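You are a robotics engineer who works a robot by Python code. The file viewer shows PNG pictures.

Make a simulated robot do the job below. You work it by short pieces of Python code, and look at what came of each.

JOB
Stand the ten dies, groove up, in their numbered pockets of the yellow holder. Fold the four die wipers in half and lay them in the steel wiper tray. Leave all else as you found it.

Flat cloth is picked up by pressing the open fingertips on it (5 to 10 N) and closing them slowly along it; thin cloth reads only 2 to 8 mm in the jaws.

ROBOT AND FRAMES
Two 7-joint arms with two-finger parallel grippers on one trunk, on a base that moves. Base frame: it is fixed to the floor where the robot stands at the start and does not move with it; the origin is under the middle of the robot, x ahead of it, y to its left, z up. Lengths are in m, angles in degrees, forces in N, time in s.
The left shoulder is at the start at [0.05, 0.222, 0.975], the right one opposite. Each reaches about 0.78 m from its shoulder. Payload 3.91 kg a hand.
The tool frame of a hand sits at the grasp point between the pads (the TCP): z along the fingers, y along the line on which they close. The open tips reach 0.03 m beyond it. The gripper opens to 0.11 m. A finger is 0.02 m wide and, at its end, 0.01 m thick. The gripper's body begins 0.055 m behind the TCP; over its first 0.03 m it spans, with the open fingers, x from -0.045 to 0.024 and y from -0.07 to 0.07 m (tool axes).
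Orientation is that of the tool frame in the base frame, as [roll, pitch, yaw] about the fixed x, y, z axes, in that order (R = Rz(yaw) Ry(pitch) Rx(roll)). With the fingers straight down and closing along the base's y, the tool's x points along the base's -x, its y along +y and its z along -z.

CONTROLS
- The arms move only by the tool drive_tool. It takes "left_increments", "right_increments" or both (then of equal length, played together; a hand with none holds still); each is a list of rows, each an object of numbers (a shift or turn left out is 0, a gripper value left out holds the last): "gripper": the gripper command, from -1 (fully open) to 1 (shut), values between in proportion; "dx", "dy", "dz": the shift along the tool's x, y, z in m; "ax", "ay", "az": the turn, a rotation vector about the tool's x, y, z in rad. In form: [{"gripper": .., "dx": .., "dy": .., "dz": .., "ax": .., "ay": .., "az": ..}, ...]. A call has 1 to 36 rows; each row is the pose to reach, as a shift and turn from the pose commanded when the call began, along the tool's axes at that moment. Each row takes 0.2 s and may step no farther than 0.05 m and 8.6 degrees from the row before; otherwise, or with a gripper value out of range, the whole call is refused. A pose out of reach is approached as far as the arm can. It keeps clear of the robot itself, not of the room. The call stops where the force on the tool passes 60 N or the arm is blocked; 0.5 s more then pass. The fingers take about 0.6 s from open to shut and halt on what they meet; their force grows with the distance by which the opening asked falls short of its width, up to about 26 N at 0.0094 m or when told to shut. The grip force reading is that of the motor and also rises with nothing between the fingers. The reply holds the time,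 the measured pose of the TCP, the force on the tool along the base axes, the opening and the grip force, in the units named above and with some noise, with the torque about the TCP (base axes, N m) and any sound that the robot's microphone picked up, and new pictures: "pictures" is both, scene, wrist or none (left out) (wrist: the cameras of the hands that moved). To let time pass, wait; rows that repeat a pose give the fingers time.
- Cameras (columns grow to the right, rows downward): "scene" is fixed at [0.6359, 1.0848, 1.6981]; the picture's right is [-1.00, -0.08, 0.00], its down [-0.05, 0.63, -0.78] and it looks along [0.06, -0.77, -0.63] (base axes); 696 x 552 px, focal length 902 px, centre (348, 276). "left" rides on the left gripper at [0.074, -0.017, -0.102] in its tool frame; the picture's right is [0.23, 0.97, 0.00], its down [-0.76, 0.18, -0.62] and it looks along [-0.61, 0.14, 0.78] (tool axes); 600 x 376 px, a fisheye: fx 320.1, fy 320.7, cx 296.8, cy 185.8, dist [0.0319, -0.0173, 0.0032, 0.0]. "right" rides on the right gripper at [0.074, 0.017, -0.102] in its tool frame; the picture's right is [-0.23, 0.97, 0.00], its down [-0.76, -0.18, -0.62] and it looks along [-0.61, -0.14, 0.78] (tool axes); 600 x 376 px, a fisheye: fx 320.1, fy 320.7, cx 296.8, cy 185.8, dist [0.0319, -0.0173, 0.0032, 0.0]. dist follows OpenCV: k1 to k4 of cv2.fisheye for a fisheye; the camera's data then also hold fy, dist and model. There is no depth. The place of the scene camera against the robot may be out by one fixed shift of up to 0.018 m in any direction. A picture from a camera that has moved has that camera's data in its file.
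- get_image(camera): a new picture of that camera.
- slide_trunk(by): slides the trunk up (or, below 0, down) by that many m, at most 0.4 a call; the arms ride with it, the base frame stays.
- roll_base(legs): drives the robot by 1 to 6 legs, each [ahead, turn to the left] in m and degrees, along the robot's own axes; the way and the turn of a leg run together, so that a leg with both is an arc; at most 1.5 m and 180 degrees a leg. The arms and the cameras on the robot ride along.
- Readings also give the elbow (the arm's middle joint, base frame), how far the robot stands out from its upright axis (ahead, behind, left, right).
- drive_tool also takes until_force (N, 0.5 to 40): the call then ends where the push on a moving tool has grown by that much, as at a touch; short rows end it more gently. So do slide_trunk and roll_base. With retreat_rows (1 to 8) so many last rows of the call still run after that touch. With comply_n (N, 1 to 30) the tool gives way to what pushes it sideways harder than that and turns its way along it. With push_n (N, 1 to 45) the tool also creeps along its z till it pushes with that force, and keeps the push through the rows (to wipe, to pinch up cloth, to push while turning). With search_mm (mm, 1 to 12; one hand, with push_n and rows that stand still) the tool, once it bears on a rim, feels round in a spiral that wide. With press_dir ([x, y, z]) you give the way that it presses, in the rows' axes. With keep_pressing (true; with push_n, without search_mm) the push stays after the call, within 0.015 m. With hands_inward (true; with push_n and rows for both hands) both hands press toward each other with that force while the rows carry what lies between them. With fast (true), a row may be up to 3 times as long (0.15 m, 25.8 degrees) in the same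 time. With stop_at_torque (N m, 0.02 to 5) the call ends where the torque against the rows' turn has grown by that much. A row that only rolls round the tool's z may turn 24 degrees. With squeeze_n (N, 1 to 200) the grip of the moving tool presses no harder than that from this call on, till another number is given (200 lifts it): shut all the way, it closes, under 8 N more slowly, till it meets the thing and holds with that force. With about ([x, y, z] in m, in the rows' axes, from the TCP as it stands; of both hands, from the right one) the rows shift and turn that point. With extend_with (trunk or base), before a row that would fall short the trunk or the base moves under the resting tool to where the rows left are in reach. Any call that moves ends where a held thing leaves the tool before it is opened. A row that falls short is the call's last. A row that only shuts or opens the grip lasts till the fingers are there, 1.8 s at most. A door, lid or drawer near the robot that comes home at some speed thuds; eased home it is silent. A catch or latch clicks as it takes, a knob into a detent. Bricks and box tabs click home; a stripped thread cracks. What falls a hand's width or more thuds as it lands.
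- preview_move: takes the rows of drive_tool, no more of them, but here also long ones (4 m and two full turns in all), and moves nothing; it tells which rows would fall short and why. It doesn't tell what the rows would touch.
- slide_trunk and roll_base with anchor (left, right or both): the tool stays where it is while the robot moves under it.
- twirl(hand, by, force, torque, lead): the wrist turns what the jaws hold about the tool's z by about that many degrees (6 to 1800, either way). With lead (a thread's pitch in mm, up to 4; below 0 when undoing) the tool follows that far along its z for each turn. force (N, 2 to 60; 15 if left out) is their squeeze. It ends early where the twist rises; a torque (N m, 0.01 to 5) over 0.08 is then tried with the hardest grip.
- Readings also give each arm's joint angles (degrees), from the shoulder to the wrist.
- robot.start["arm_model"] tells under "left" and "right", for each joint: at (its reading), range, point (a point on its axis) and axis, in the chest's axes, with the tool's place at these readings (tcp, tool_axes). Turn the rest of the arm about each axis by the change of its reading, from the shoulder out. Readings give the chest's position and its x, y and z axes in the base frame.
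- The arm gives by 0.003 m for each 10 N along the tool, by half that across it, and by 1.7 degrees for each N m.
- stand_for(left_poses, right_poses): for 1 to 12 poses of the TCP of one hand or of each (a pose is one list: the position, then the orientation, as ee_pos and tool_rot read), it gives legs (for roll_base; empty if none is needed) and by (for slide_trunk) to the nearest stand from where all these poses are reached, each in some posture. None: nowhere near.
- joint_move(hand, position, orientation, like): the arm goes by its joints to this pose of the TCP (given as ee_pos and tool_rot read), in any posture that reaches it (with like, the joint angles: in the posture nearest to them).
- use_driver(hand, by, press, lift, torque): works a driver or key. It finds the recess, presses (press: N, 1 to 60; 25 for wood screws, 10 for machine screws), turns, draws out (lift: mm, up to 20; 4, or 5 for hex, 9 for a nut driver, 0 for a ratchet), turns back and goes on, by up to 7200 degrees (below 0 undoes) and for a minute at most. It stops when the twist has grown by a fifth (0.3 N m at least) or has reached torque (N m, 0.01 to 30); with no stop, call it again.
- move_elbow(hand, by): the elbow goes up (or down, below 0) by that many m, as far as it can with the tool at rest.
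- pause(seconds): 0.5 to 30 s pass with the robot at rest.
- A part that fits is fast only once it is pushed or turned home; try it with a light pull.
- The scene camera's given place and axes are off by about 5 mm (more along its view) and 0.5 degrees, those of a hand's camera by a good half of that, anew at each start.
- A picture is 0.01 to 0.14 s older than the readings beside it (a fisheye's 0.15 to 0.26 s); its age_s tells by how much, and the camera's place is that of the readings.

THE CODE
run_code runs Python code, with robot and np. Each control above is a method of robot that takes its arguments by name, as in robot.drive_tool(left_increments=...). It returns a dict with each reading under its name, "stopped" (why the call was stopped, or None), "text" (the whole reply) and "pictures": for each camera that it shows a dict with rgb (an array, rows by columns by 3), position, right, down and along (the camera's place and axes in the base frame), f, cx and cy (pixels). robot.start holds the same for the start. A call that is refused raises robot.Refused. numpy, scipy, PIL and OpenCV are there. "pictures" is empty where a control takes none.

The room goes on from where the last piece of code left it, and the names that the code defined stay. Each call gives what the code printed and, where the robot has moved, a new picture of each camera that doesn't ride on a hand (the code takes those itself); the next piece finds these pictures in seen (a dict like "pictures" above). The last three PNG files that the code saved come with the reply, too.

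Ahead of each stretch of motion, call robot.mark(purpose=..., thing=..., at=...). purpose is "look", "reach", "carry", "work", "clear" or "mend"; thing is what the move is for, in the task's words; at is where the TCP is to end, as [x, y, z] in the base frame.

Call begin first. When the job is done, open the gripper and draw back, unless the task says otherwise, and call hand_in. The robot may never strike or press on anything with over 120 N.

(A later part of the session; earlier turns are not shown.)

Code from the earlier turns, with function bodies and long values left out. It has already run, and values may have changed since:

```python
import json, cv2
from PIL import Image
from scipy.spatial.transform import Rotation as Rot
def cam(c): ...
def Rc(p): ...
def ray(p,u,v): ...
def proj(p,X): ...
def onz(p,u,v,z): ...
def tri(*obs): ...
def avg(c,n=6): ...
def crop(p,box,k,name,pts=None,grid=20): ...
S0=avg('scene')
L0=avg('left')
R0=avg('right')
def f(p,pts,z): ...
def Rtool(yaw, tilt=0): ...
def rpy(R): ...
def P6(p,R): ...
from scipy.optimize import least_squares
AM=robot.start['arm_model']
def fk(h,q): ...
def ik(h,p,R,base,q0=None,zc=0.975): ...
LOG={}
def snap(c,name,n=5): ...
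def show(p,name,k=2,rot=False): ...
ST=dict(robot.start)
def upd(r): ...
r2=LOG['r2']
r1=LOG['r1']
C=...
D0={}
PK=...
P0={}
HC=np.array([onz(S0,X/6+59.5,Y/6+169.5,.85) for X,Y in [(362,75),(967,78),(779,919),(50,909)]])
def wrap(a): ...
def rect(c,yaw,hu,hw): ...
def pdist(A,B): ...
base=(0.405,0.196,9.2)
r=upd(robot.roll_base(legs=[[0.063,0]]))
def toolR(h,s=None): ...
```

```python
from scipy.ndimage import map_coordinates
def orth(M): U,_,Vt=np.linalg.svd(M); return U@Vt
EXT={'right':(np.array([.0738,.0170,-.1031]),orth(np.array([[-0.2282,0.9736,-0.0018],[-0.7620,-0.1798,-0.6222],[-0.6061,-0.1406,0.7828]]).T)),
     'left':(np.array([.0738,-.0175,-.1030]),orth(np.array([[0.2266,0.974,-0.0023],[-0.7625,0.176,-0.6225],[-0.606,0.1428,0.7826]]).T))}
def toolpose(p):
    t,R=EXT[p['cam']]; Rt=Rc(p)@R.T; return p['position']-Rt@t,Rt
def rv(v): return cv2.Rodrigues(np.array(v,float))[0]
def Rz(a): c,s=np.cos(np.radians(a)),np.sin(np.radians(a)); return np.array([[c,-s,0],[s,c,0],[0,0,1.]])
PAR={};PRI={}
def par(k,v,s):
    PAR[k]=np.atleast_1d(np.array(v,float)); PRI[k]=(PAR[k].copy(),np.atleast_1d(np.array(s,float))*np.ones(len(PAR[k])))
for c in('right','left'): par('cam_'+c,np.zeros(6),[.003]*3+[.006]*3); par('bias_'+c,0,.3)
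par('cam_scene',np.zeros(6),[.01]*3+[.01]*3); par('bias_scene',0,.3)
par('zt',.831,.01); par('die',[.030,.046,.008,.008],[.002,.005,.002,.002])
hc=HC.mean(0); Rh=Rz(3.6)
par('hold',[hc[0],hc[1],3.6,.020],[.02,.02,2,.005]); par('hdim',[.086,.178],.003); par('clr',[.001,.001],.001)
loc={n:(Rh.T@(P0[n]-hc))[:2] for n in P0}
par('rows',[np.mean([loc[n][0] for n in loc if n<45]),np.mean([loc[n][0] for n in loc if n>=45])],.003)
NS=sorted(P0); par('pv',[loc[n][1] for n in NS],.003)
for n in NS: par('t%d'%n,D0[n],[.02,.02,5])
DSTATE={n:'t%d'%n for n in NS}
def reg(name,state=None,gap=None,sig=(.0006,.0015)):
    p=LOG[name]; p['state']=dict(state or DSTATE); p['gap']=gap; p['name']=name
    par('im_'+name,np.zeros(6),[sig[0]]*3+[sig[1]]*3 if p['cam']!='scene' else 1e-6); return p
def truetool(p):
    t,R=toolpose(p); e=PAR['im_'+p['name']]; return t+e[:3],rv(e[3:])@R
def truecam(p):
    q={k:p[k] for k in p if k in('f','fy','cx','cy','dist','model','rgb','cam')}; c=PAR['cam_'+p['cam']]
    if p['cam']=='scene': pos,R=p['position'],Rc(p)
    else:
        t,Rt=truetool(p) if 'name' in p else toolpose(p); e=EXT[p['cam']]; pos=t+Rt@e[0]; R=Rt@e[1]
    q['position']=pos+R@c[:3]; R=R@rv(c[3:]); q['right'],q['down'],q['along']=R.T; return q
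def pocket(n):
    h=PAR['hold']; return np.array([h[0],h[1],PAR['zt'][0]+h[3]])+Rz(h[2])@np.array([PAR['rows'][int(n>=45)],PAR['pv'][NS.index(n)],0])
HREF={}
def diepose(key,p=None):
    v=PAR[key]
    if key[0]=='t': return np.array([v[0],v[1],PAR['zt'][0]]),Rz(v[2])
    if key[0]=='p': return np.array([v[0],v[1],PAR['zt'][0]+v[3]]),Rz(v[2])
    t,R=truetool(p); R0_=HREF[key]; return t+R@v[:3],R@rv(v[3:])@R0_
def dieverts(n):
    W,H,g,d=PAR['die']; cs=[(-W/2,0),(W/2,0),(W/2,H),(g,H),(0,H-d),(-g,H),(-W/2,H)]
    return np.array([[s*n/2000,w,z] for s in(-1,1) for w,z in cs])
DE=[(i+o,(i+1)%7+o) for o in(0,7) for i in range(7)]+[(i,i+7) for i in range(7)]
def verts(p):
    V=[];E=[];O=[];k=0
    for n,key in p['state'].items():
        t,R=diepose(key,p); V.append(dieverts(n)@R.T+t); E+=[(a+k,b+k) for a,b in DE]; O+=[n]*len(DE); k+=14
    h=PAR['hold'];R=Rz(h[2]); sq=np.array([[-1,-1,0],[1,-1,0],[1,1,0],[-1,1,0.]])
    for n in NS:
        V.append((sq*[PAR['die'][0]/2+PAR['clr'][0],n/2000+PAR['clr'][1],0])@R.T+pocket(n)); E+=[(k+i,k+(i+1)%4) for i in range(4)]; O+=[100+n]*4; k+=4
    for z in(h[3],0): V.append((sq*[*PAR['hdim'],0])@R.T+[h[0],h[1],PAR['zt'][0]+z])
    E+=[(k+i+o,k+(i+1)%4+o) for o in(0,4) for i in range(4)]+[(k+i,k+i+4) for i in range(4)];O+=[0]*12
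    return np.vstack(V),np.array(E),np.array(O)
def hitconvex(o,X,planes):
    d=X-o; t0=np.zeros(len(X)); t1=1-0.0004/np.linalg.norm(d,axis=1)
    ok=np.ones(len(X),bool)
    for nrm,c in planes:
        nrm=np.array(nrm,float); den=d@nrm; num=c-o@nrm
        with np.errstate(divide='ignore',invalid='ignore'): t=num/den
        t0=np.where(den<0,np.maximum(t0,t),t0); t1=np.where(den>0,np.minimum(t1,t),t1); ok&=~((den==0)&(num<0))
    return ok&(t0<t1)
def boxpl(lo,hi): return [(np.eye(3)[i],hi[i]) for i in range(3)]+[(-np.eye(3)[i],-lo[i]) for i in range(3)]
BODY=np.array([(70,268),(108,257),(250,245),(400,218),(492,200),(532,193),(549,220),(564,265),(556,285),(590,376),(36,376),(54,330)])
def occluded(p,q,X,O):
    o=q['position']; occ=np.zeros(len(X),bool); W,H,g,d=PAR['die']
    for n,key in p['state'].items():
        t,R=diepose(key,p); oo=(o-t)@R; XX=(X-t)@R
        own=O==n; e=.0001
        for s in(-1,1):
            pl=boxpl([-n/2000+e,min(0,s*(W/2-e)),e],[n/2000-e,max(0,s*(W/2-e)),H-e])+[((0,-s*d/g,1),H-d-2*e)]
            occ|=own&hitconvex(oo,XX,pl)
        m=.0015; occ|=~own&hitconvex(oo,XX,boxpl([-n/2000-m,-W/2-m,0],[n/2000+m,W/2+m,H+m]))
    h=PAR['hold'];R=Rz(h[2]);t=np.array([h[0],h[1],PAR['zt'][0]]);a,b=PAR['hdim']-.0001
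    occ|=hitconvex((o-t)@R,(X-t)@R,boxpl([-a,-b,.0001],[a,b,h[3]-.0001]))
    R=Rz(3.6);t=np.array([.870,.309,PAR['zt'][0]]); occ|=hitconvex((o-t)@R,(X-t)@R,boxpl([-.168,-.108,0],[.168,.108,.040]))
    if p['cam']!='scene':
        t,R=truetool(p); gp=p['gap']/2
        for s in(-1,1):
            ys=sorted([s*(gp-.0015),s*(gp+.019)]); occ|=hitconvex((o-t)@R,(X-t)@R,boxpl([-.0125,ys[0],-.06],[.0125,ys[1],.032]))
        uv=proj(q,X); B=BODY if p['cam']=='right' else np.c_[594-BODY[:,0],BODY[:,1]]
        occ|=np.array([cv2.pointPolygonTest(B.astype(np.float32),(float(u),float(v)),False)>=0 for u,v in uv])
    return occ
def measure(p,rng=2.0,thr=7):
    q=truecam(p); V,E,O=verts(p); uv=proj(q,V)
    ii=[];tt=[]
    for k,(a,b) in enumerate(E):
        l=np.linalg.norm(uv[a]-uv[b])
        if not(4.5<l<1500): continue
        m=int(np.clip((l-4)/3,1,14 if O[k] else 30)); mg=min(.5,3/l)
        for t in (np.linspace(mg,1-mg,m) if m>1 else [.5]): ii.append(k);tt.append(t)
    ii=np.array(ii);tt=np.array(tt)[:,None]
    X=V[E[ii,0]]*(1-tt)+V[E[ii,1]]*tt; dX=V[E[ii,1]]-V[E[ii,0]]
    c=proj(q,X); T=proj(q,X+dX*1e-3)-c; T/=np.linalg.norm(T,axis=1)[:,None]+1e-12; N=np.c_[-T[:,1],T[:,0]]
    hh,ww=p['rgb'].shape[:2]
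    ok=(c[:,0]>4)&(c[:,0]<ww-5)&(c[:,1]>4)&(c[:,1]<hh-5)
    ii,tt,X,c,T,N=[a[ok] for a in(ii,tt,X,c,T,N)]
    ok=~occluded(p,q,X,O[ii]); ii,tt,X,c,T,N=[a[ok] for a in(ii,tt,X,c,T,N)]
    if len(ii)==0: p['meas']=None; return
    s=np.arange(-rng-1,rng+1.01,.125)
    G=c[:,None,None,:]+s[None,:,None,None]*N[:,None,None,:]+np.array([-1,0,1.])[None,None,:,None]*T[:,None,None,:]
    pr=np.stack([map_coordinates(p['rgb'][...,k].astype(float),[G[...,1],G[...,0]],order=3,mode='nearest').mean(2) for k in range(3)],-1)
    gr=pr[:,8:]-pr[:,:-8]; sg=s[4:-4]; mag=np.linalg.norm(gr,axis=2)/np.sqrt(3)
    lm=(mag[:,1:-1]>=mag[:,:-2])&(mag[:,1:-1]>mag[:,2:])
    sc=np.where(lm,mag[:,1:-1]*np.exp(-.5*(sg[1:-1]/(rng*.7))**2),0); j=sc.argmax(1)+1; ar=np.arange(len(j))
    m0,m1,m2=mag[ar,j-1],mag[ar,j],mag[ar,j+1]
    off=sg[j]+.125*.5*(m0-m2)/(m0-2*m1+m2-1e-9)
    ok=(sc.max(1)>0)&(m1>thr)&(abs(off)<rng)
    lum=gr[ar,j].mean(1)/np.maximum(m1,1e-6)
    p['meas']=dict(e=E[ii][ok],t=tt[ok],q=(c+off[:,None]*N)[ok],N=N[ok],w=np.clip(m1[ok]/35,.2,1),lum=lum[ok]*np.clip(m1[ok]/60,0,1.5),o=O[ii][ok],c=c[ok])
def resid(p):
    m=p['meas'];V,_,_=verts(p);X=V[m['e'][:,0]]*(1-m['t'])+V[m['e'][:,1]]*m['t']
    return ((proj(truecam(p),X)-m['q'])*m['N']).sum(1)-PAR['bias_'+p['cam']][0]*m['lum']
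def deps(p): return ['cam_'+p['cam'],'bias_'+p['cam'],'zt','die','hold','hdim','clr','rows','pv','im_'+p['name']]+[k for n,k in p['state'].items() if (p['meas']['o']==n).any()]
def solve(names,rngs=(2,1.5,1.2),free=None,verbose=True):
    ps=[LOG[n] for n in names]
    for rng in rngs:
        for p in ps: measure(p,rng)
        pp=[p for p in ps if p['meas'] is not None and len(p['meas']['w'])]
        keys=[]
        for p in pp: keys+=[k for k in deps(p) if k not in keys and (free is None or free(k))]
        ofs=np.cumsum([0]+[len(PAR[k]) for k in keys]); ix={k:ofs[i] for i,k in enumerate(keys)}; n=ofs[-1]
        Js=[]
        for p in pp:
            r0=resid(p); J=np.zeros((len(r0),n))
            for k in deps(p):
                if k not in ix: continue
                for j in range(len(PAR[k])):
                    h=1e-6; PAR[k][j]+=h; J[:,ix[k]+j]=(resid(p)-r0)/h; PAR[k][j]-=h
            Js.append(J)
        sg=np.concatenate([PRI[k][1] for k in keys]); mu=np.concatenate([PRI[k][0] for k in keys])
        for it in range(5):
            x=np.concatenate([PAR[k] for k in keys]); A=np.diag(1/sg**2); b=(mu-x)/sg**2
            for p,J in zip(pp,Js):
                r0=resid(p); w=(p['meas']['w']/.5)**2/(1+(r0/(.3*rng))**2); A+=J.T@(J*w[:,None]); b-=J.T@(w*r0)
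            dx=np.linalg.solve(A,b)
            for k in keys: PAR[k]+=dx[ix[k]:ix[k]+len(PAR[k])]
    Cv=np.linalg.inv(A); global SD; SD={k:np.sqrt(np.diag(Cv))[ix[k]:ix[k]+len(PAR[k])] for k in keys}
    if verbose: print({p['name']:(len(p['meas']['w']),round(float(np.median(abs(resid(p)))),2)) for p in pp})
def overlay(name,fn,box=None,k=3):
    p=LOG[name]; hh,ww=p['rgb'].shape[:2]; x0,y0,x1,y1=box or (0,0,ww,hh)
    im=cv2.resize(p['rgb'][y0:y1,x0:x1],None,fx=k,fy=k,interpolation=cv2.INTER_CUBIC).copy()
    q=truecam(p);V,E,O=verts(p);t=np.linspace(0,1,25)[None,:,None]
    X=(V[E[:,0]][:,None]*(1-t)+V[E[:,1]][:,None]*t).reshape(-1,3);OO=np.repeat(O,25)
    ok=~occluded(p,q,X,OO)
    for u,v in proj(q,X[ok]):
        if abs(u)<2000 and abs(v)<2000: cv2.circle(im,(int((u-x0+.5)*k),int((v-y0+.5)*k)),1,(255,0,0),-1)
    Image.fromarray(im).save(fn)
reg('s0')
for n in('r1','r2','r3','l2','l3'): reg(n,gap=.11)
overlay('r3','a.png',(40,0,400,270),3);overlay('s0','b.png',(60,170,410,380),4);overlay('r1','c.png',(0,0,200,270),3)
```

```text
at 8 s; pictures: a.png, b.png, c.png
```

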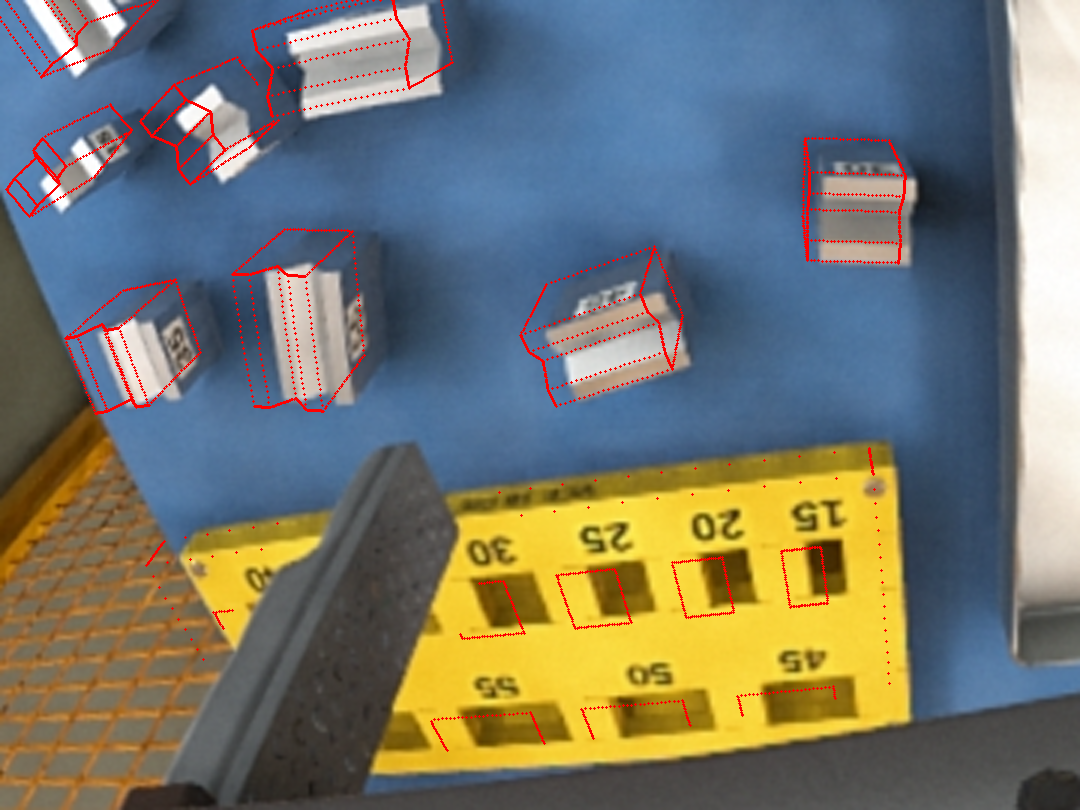

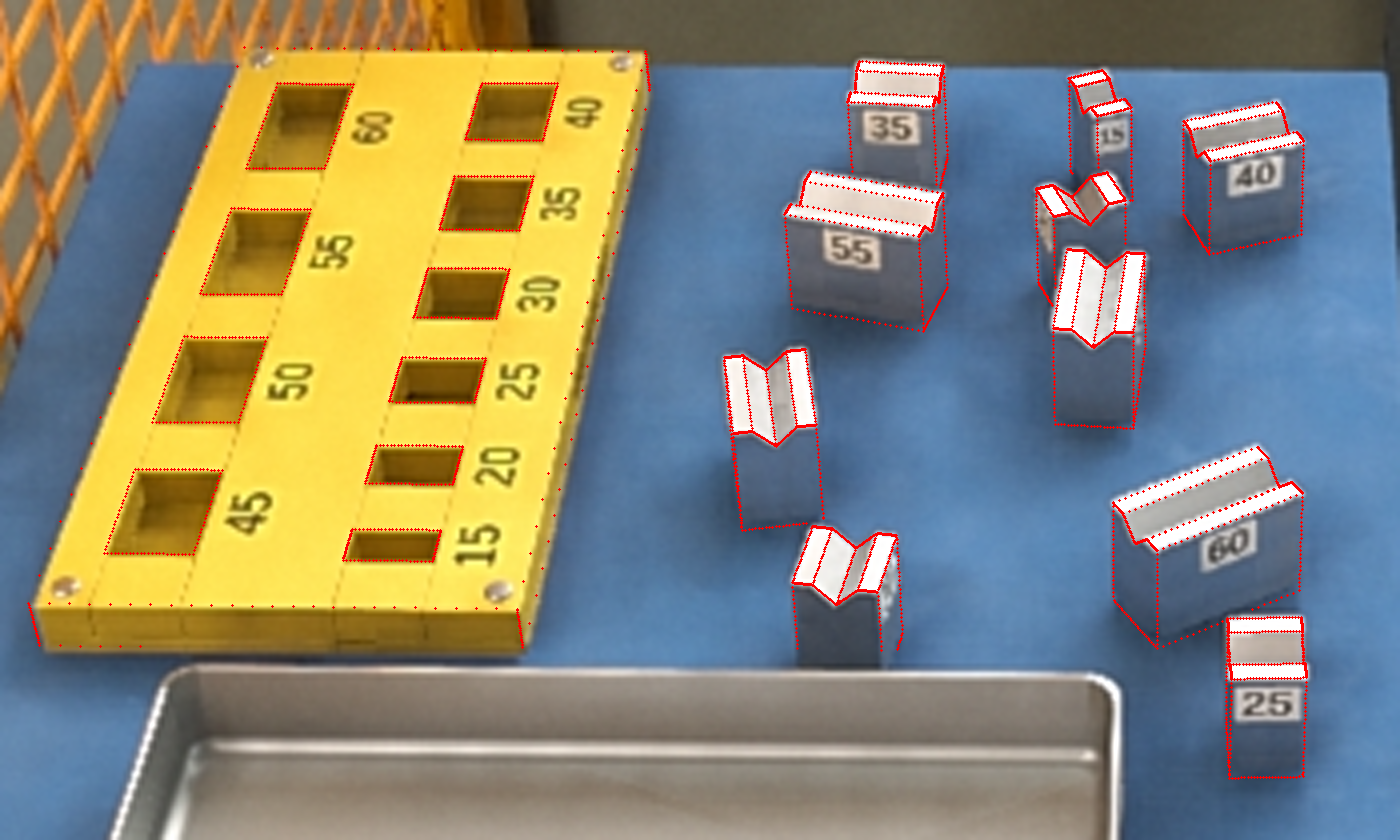

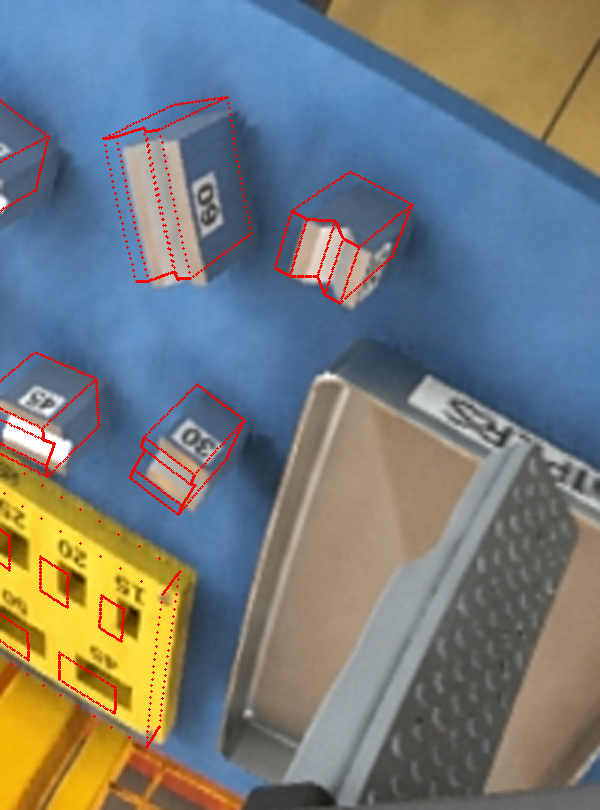

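```python
from scipy.optimize import linear_sum_assignment
def objcorners(p,o):
    if o>100:
        n=o-100; sq=np.array([[-1,-1,0],[1,-1,0],[1,1,0],[-1,1,0.]])
        return (sq*[PAR['die'][0]/2+PAR['clr'][0],n/2000+PAR['clr'][1],0])@Rz(PAR['hold'][2]).T+pocket(n)
    t,R=diepose(p['state'][o],p); return dieverts(o)[[2,6,9,13]]@R.T+t
MAN=[]
def man(name,o,pts,x0,y0,k):
    p=LOG[name]; uv=np.array(pts)/k+[x0-.5,y0-.5]; pr=proj(truecam(p),objcorners(p,o))
    if len(uv)==4: d=np.linalg.norm((uv-uv.mean(0))[:,None]-(pr-pr.mean(0))[None],axis=2)
    else: d=np.linalg.norm(uv[:,None]-pr[None],axis=2)
    a,b=linear_sum_assignment(d); MAN.append((name,o,b,uv[a]))
for n in NS: man('s0',n,C[n],230,170,6); man('s0',100+n,PK[n],60,170,6)
for o,pts in {30:[(821,178),(917,180),(911,266),(821,264)],45:[(545,330),(661,291),(690,365),(578,400)],55:[(266,270),(339,271),(354,402),(285,400)],35:[(98,333),(154,319),(179,398),(123,406)],50:[(286,34),(428,4),(442,93),(304,118)],115:[(806,543),(842,540),(846,592),(810,595)],145:[(761,684),(853,677),(857,717),(766,724)],155:[(459,709),(557,702),(571,740),(476,746)]}.items(): man('r3',o,pts,40,0,3)
for o,pts in {40:[(68,191),(133,126),(215,243),(149,299)],50:[(428,266),(611,239),(631,351),(452,373)],30:[(1101,462),(1218,463),(1207,561),(1099,557)],60:[(997,196),(1097,122)],115:[(1070,859),(1113,856),(1117,916),(1074,919)]}.items(): man('r2',o,pts,50,0,4)
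man('r1',60,[(122,147),(180,139),(205,283),(153,287)],0,0,3)
man('l3',30,[(52,122),(99,133),(86,181),(47,168)],0,0,2)
man('l3',115,[(71,320),(87,321),(92,354),(78,350)],0,0,2)
def solveman(keys):
    sg=np.concatenate([PRI[k][1] for k in keys]); mu=np.concatenate([PRI[k][0] for k in keys])
    def setx(z):
        x=mu+z*sg;i=0
        for k in keys: PAR[k]=x[i:i+len(PAR[k])].copy(); i+=len(PAR[k])
    def f(z):
        setx(z); return np.concatenate([(proj(truecam(LOG[n]),objcorners(LOG[n],o)[b])-uv).ravel()/.7 for n,o,b,uv in MAN]+[z])
    s=least_squares(f,(np.concatenate([PAR[k] for k in keys])-mu)/sg); setx(s.x); print('rms',np.sqrt(np.mean(s.fun[:-len(sg)]**2))*.7)
solveman(['cam_right','cam_left','cam_scene','zt','hold']+['t%d'%n for n in NS])
IMS=['s0','r1','r2','r3','l2','l3']
solve(IMS,(3,2,1.5,1.2))
def rep(keys=None):
    for k in keys or [k for k in SD if k[:2]!='im']: print(k,PAR[k],'+-',SD.get(k))
rep(); print({k:PAR[k] for k in PAR if k[:2]=='im'})
overlay('r3','a.png',(40,0,400,270),3);overlay('r2','b.png',(40,0,400,270),3);overlay('r1','c.png',(0,0,200,270),3)
```

```text
rms 0.5380802821041063
{'s0': (755, 0.12), 'r1': (309, 0.1), 'r2': (563, 0.13), 'r3': (639, 0.14), 'l2': (210, 0.09), 'l3': (137, 0.09)}
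cam_scene [-0.0038  0.005   0.0067 -0.0042 -0.0022 -0.0007] +- [0.0034 0.0023 0.0033 0.0011 0.0024 0.002 ]
bias_scene [0.1596] +- [0.0251]
zt [0.825] +- [0.0023]
die [0.0301 0.0431 0.0079 0.0082] +- [0.0001 0.0003 0.0001 0.0002]
hold [1.033  0.0049 3.8682 0.0209] +- [0.0017 0.002  0.1702 0.0002]
hdim [0.085  0.1751] +- [0.0002 0.0004]
clr [0.001 0.001] +- [0.0001 0.0001]
rows [-0.035  0.05 ] +- [0.0002 0.0002]
pv [ 0.142   0.0977  0.0484 -0.0057 -0.0649 -0.1295  0.1251  0.0492 -0.0317 -0.1178] +- [0.0004 0.0003 0.0003 0.0003 0.0004 0.0006 0.0004 0.0003 0.0003 0.0005]
t15 [ 0.7626 -0.1284 24.1856] +- [0.0013 0.0014 0.5609]
t20 [  0.763   -0.0576 112.7212] +- [0.0013 0.0014 0.6513]
t25 [0.6758 0.1956 5.5915] +- [0.0012 0.0012 0.6923]
t30 [ 0.8234  0.1627 85.0922] +- [0.0014 0.0015 0.4246]
t35 [ 0.8461 -0.1288 -0.6453] +- [0.0014 0.0016 0.7306]
t40 [ 0.7027 -0.1059 23.0032] +- [0.0012 0.0013 0.4772]
t45 [  0.8643   0.073  104.059 ] +- [0.0014 0.0016 0.3228]
t50 [ 0.7503  0.0035 89.3823] +- [0.0012 0.0013 0.2925]
t55 [  0.8469  -0.0446 -11.045 ] +- [0.0014 0.0015 0.3982]
t60 [ 0.7013  0.1197 35.2539] +- [0.0012 0.0012 0.2807]
cam_right [ 0.002   0.0006 -0.0012 -0.0036 -0.0001 -0.0034] +- [0.0012 0.0017 0.0018 0.0015 0.0022 0.0024]
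bias_right [0.1443] +- [0.0306]
cam_left [-0.0002  0.0023  0.0019  0.0018  0.0005  0.0004] +- [0.0016 0.0018 0.002  0.0021 0.0026 0.0028]
bias_left [0.0633] +- [0.0336]
{'im_s0': array([0., 0., 0., 0., 0., 0.]), 'im_r1': array([-0.0003,  0.0001, -0.0002, -0.0002,  0.0008,  0.0002]), 'im_r2': array([ 0.0001,  0.    , -0.    , -0.0002, -0.0004,  0.0004]), 'im_r3': array([ 0.    , -0.0003,  0.0003, -0.0004, -0.0005, -0.0005]), 'im_l2': array([-0.0001,  0.0001, -0.0001,  0.0004,  0.0003,  0.0001]), 'im_l3': array([ 0.0002, -0.0001,  0.0001, -0.0004, -0.0001, -0.0001])}
at 8 s; pictures: a.png, b.png, c.png
```

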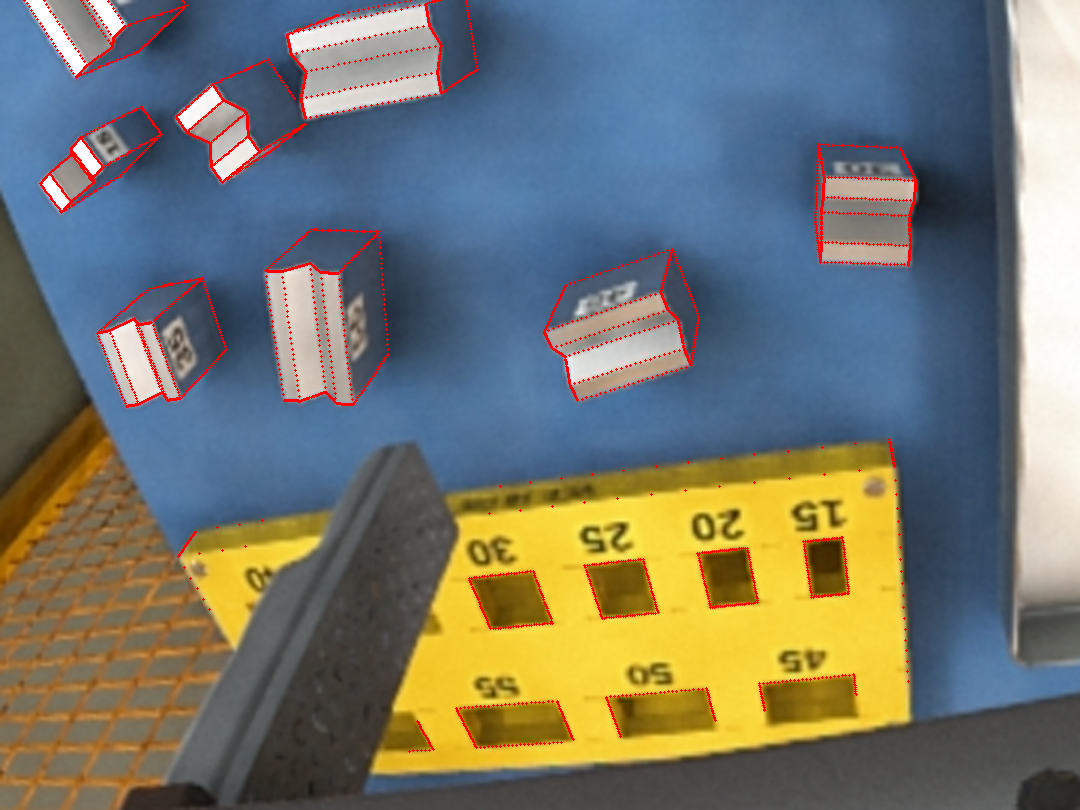

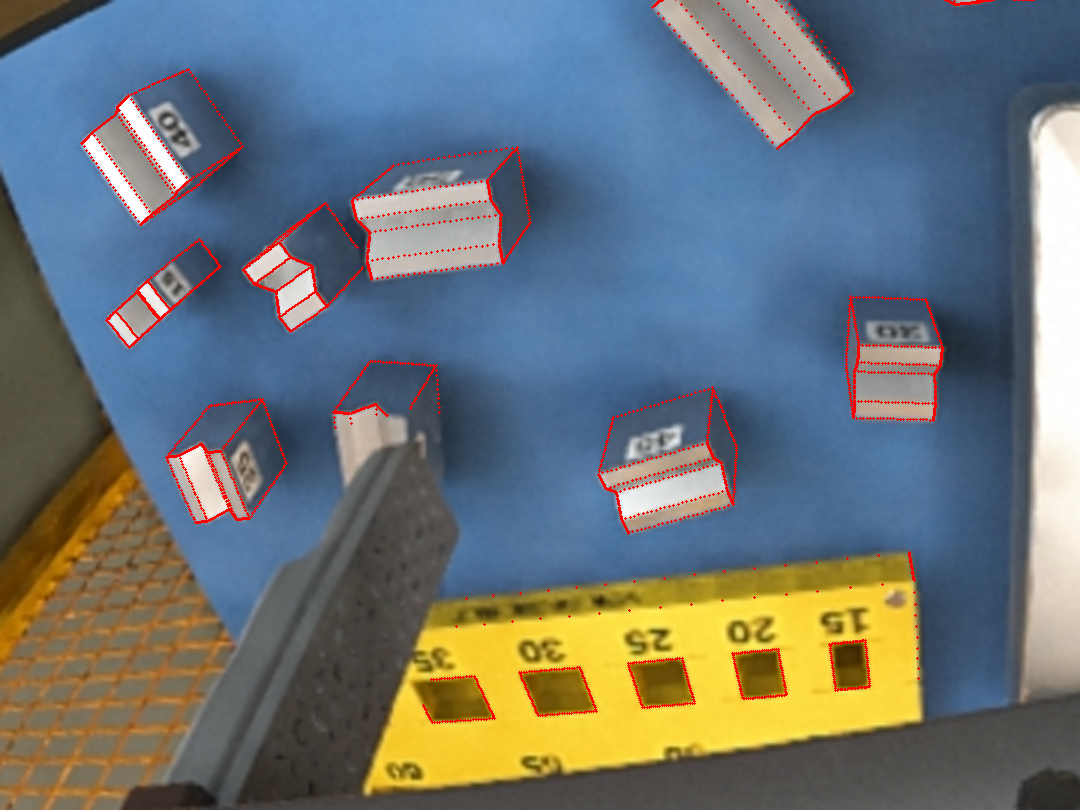

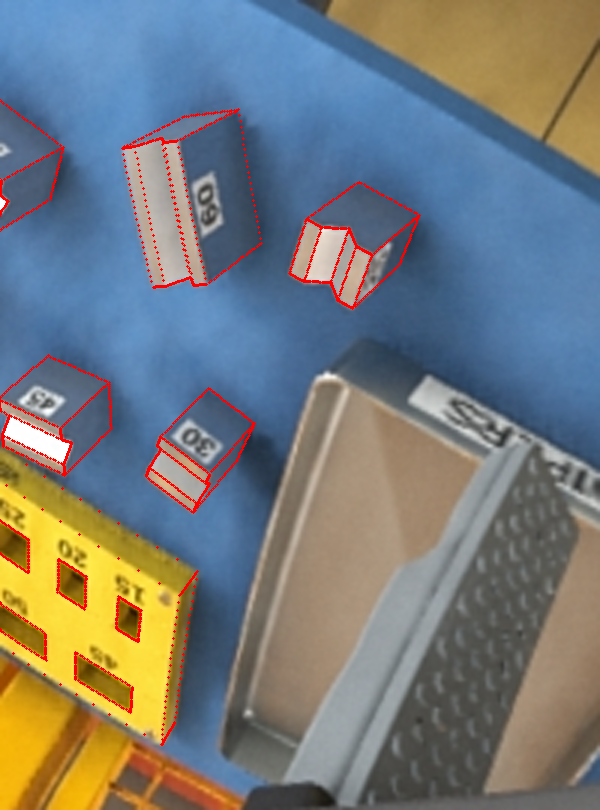

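```python
FL=np.diag([-1.,1,-1])
def Rof(s): return Rot.from_euler('ZYX',[s[3],-s[4],s[5]],degrees=True).as_matrix()@FL
def sof(p,R,gap):
    e=Rot.from_matrix(R@FL).as_euler('ZYX',degrees=True); return np.array([*p,e[0],-e[1],e[2],gap])
GAP={'left':.11,'right':.11}
def cur(h): return sof(ST[h+'_ee_pos'],toolR(h),GAP[h])
def dense(W,blend):
    W=[np.array(w,float) for w in W]; out=[W[0]]
    def line(a,b): 
        for t in np.linspace(0,1,41)[1:]: out.append(a+(b-a)*t)
    a=W[0]
    for i in range(1,len(W)-1):
        l0=np.linalg.norm((W[i]-W[i-1])[:3])+1e-9;l1=np.linalg.norm((W[i+1]-W[i])[:3])+1e-9
        bl=blend[i-1] if np.ndim(blend) else blend
        f0=min(bl/l0,.5 if i>1 else .9);f1=min(bl/l1,.5 if i<len(W)-2 else .9)
        p=W[i]+(W[i-1]-W[i])*f0;q=W[i]+(W[i+1]-W[i])*f1
        line(a,p)
        for t in np.linspace(0,1,41)[1:]: out.append((1-t)**2*p+2*t*(1-t)*W[i]+t*t*q)
        a=q
    line(a,W[-1]); return np.array(out)
def cost(D,v,a):
    d=np.diff(D,axis=0); return np.maximum(np.linalg.norm(d[:,:3],axis=1)/v,np.linalg.norm(d[:,3:6],axis=1)/a)+1e-7
def timing(T,ramp=1.5):
    ramp=min(ramp,T) if ramp else 0
    N=max(1,int(np.ceil(T+ramp))); t=np.linspace(0,N,N*50+1)
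    vv=np.minimum(1,np.minimum(t,N-t)/ramp) if ramp else np.ones_like(t)
    s=np.r_[0,np.cumsum((vv[1:]+vv[:-1])/2)]; return s[50::50]/s[-1]*T
def torows(h,S,s0=None):
    s0=cur(h) if s0 is None else s0; R0_=Rof(s0); rows=[]
    for s in S:
        d=R0_.T@(s[:3]-s0[:3]); a=Rot.from_matrix(R0_.T@Rof(s)).as_rotvec()
        rows.append(dict(gripper=float(np.clip(1-2*s[6]/.11,-1,1)),dx=float(d[0]),dy=float(d[1]),dz=float(d[2]),ax=float(a[0]),ay=float(a[1]),az=float(a[2])))
    return rows
def plan(h,W,blend=.03,v=.04,a=8.,ramp=1.5):
    s0=cur(h); s0[3]=W[0][3]+wrap(s0[3]-W[0][3])
    D=dense([s0]+list(W),blend); c=np.r_[0,np.cumsum(cost(D,v,a))]
    ts=timing(c[-1],ramp); return np.array([np.interp(ts,c,D[:,k]) for k in range(7)]).T
def brief(r,hs=('right',)):
    print('t',r.get('time'),'stopped',r['stopped'])
    for h in hs: print(' ',h,cur(h)[:6],'F',r[h+'_ft_force'],'gap',r[h+'_finger_gap'],r[h+'_finger_force'],'q',r[h+'_joint angles'],'chest z',r['chest position'][2])
    known=('time','left_','right_','trunk','robot x','stands','chest')
    ex=[l for l in r['text'].split('\n') if not l.startswith(known)]
    if ex: print('  !',ex)
def run(h,S,**kw):
    r=upd(robot.drive_tool(**{h+'_increments':torows(h,S)},**kw)); GAP[h]=float(S[-1][6]); brief(r,(h,)); return r
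def go(h,W,blend=.03,v=.04,a=8.,ramp=1.5,**kw): return run(h,plan(h,W,blend,v,a,ramp),**kw)
def prev(h,S):
    r=robot.preview_move(**{h+'_increments':torows(h,S)}); print(r['text']); return r
TILT={45:18,50:12,55:18,60:22,15:0,20:0,25:0,30:0,35:0,40:0}
DEPTH=.018
def grasp(n,margin=.014):
    x,y,yaw=PAR['t%d'%n]; ty=wrap(yaw-90); th=np.radians(TILT[n])
    if n==25: ty=wrap(ty+ (180 if FLIP25 else 0))
    f=Rz(ty)[:,0]
    tip=np.array([x,y,PAR['zt'][0]+PAR['die'][1]-DEPTH+.01*np.sin(th)])+f*.006*np.tan(th)
    s=np.array([0,0,0,ty,TILT[n],0,n/1000+margin]); s[:3]=tip-.03*Rof(s)[:,2]; return s
FLIP25=False
def up(s,dz,gap=None):
    s=np.array(s,float); s[2]+=dz
    if gap is not None: s[6]=gap
    return s
g=grasp(45); hv=up(g,.04)
S=plan('right',[hv]); print(len(S)); prev('right',S)
robot.mark(purpose='reach',thing='die 45',at=g[:3].tolist())
run('right',S)
snap('right','a45');reg('a45',gap=ST['right_finger_gap'])
overlay('a45','a.png',k=2)
```

```text
6
every row is in reach
t 10.1 stopped None
  right [ 0.8578  0.0715  0.9218 14.     18.     -0.    ] F [0.4, 0.1, -0.2] gap 0.0592 0.1 q [117.1, 51.8, -112.3, 118.7, -91.7, 72.7, -118.6] chest z 1.0544
  ! ["right joints allow a turn about the tool's z of: [290.0, -50.0]"]
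at 10 s; pictures: scene, a.png
```

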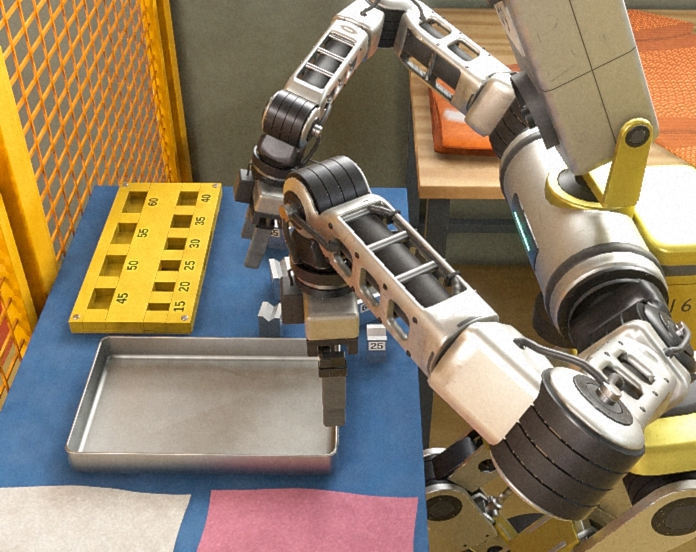

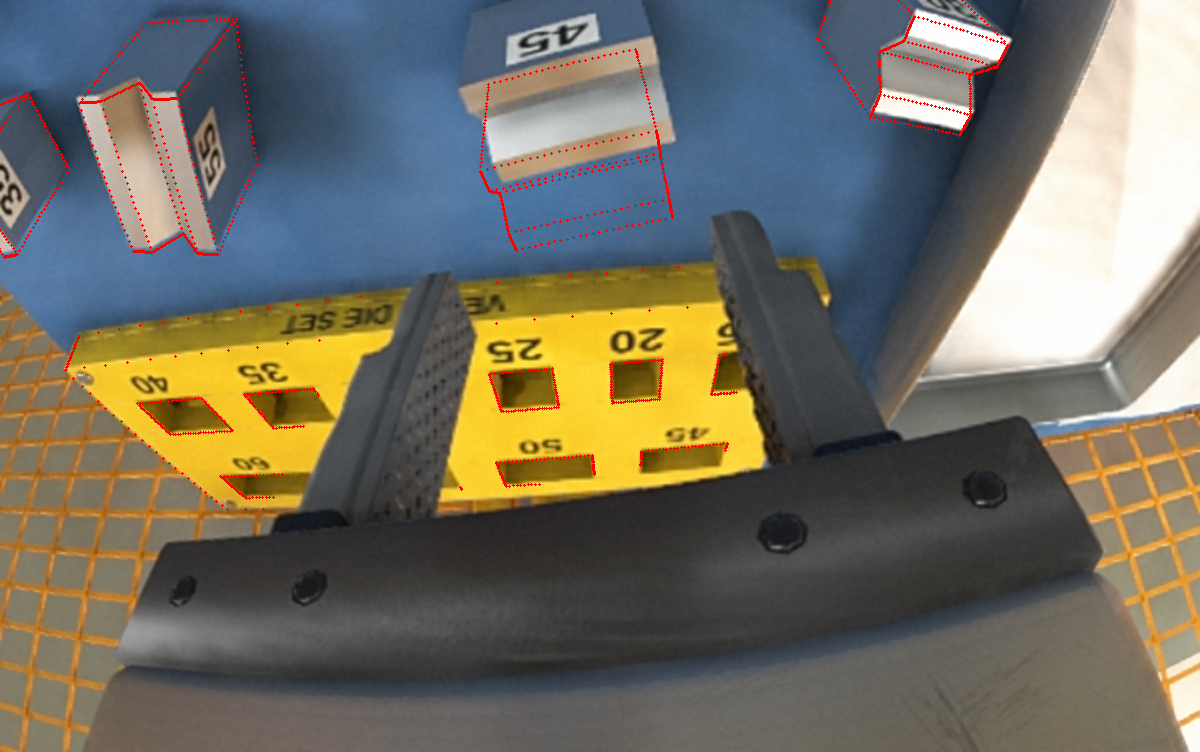

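```python
sc=snap('scene','s4')
crop(LOG['s3'],(220,220,320,345),6,'b.png');crop(sc,(220,220,320,345),6,'c.png')
q=truecam(LOG['a45']);zt=PAR['zt'][0]+PAR['die'][1]
P=np.array([onz(q,u/2-.5,v/2-.5,zt) for u,v in [(459,88),(652,35),(677,139),(501,181)]]);print(P,P.mean(0),PAR['t45'])
u=(P[1]-P[0]+P[2]-P[3]);print(np.linalg.norm(u)/2,np.degrees(np.arctan2(u[1],u[0])))
par('t45b',[*P.mean(0)[:2],np.degrees(np.arctan2(u[1],u[0]))],[.02,.02,5])
DSTATE[45]='t45b';reg('a45',gap=ST['right_finger_gap'])
IMS.append('a45');solve(IMS,(3,2,1.2));rep()
overlay('a45','a.png',k=2)
```

```text
[[0.8304 0.045  0.8681]
 [0.8181 0.088  0.8681]
 [0.8467 0.0966 0.8681]
 [0.8587 0.0525 0.8681]] [0.8385 0.0705 0.8681] [  0.8643   0.073  104.059 ]
0.04518632567217499 105.64806940614716
{'s0': (764, 0.12), 'r1': (311, 0.09), 'r2': (565, 0.13), 'r3': (636, 0.15), 'l2': (209, 0.09), 'l3': (143, 0.09), 'a45': (611, 0.11)}
cam_scene [-0.0044  0.0063  0.01   -0.0043 -0.0015 -0.0002] +- [0.0028 0.0019 0.0023 0.001  0.002  0.0016]
bias_scene [0.1652] +- [0.0226]
zt [0.8233] +- [0.0017]
die [0.03   0.0431 0.0079 0.0081] +- [0.0001 0.0002 0.     0.0001]
hold [1.032  0.0047 3.8115 0.0208] +- [0.0011 0.0017 0.1414 0.0001]
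hdim [0.0848 0.1748] +- [0.0002 0.0003]
clr [0.001 0.001] +- [0.0001 0.0001]
rows [-0.035   0.0499] +- [0.0001 0.0002]
pv [ 0.1416  0.0974  0.0483 -0.0058 -0.065  -0.129   0.1249  0.049  -0.0317 -0.1176] +- [0.0003 0.0002 0.0002 0.0002 0.0003 0.0003 0.0003 0.0002 0.0003 0.0004]
t15 [ 0.7619 -0.1282 24.1051] +- [0.001  0.0012 0.5573]
t20 [  0.7623  -0.0574 112.6269] +- [0.001  0.0012 0.6454]
t25 [0.6754 0.1955 5.9294] +- [0.001  0.0011 0.6865]
t30 [ 0.8228  0.1625 85.1505] +- [0.001  0.0013 0.2355]
t35 [ 0.8454 -0.1286 -0.6536] +- [0.0011 0.0014 0.6432]
t40 [ 0.7021 -0.1056 22.936 ] +- [0.001  0.0012 0.4686]
t45 [  0.8636   0.0729 104.0193] +- [0.001  0.0014 0.307 ]
t50 [ 0.7498  0.0036 89.3305] +- [0.0009 0.0012 0.2757]
t55 [  0.8463  -0.0445 -11.0323] +- [0.001  0.0013 0.1951]
t60 [ 0.7009  0.1196 35.2024] +- [0.001  0.0011 0.2654]
cam_right [ 0.0019 -0.0007  0.0006 -0.0033 -0.0007 -0.0031] +- [0.0011 0.0014 0.0014 0.0012 0.0018 0.0019]
bias_right [0.1529] +- [0.0257]
cam_left [-0.0005  0.0011  0.0034  0.0022 -0.0001  0.0015] +- [0.0015 0.0016 0.0016 0.0021 0.0024 0.0025]
bias_left [0.0673] +- [0.0321]
t45b [  0.8402   0.0704 105.7291] +- [0.001  0.0013 0.2218]
at 10 s; pictures: b.png, c.png, a.png
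```

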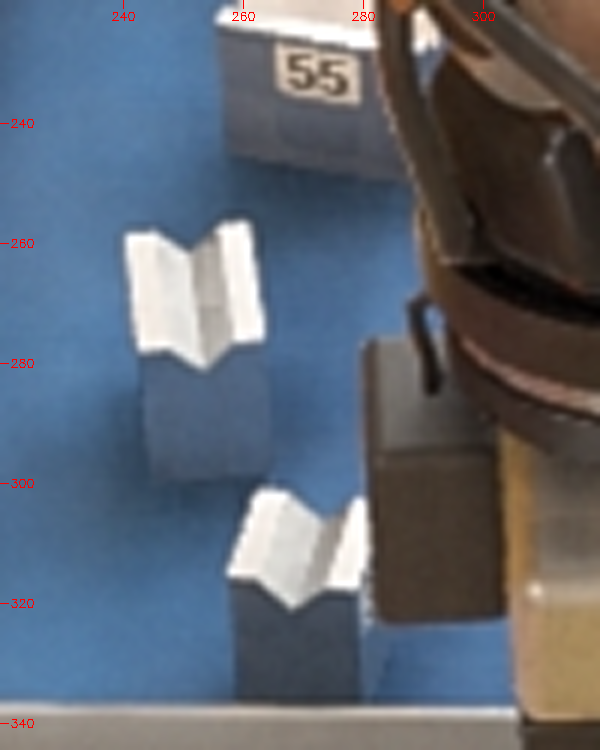

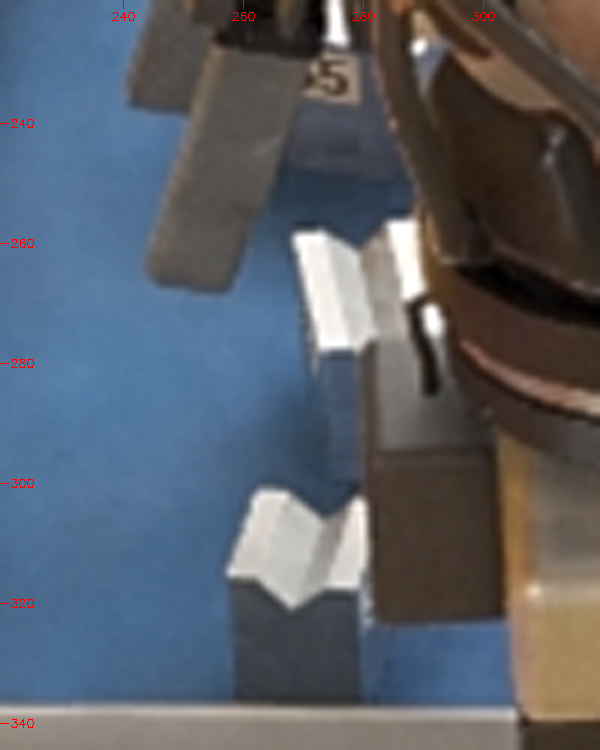

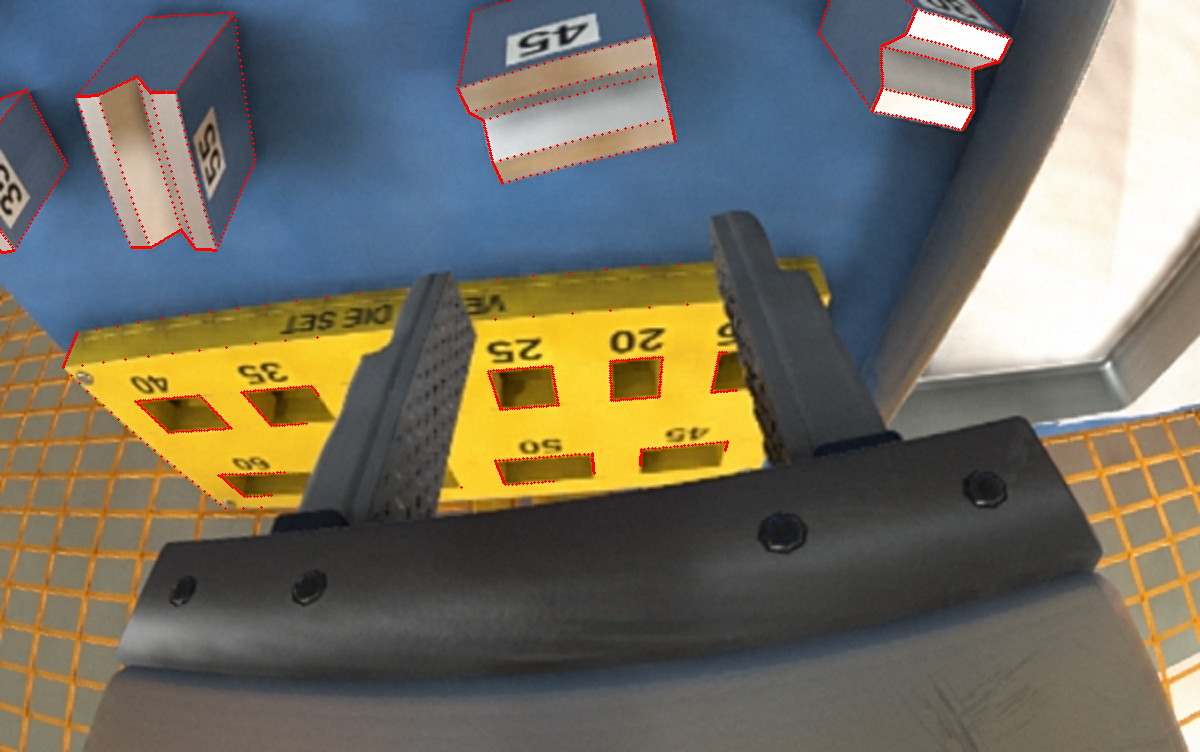

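```python
def grasp(n,margin=.014):
    x,y,yaw=PAR[DSTATE[n]]; ty=wrap(yaw-90); th=np.radians(TILT[n])
    if n==25 and FLIP25: ty=wrap(ty+180)
    f=Rz(ty)[:,0]
    tip=np.array([x,y,PAR['zt'][0]+PAR['die'][1]-DEPTH+.01*np.sin(th)])+f*.006*np.tan(th)
    s=np.array([0,0,0,ty,TILT[n],0,n/1000+margin]); s[:3]=tip-.03*Rof(s)[:,2]; return s
g=grasp(45)
robot.mark(purpose='reach',thing='die 45',at=g[:3].tolist())
go('right',[up(g,.028),g],blend=.012,v=.02)
snap('right','g45');p=reg('g45',gap=ST['right_finger_gap'])
IMS.append('g45');solve(IMS,(3,2,1.2));rep(['zt','hold','cam_right','t45b'])
overlay('g45','a.png',k=2)
t,R=truetool(p);tp,Rd=diepose('t45b');print('die top in tool',R.T@(tp+[0,0,PAR['die'][1]]-t))
gp=p['gap']/2
X=np.array([[x,s*gp,z] for x in(-.01,.01) for s in(-1,1) for z in(.03,0,-.03)])@R.T+t
crop(p,(170,60,450,270),4,'b.png',pts=proj(truecam(p),X))
```

```text
t 11.5 stopped None
  right [ 0.8321  0.068   0.88   15.7    18.      0.    ] F [0.3, 1.8, 2.8] gap 0.0592 0.0 q [112.9, 54.4, -114.9, 125.5, -99.4, 69.5, -114.3] chest z 1.0544
  ! ["right joints allow a turn about the tool's z of: [290.0, -60.0]"]
{'s0': (768, 0.11), 'r1': (311, 0.1), 'r2': (567, 0.13), 'r3': (634, 0.15), 'l2': (202, 0.08), 'l3': (132, 0.09), 'a45': (609, 0.1), 'g45': (413, 0.12)}
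zt [0.8222] +- [0.0016]
hold [1.0326 0.0051 3.8002 0.0207] +- [0.001  0.0016 0.133  0.0001]
cam_right [ 0.002  -0.0006  0.0017 -0.0033 -0.0005 -0.003 ] +- [0.0011 0.0013 0.0012 0.0011 0.0018 0.0017]
t45b [  0.8409   0.0708 105.7435] +- [0.0009 0.0013 0.2172]
die top in tool [-0.0032  0.0007  0.0179]
at 12 s; pictures: scene, a.png, b.png
```

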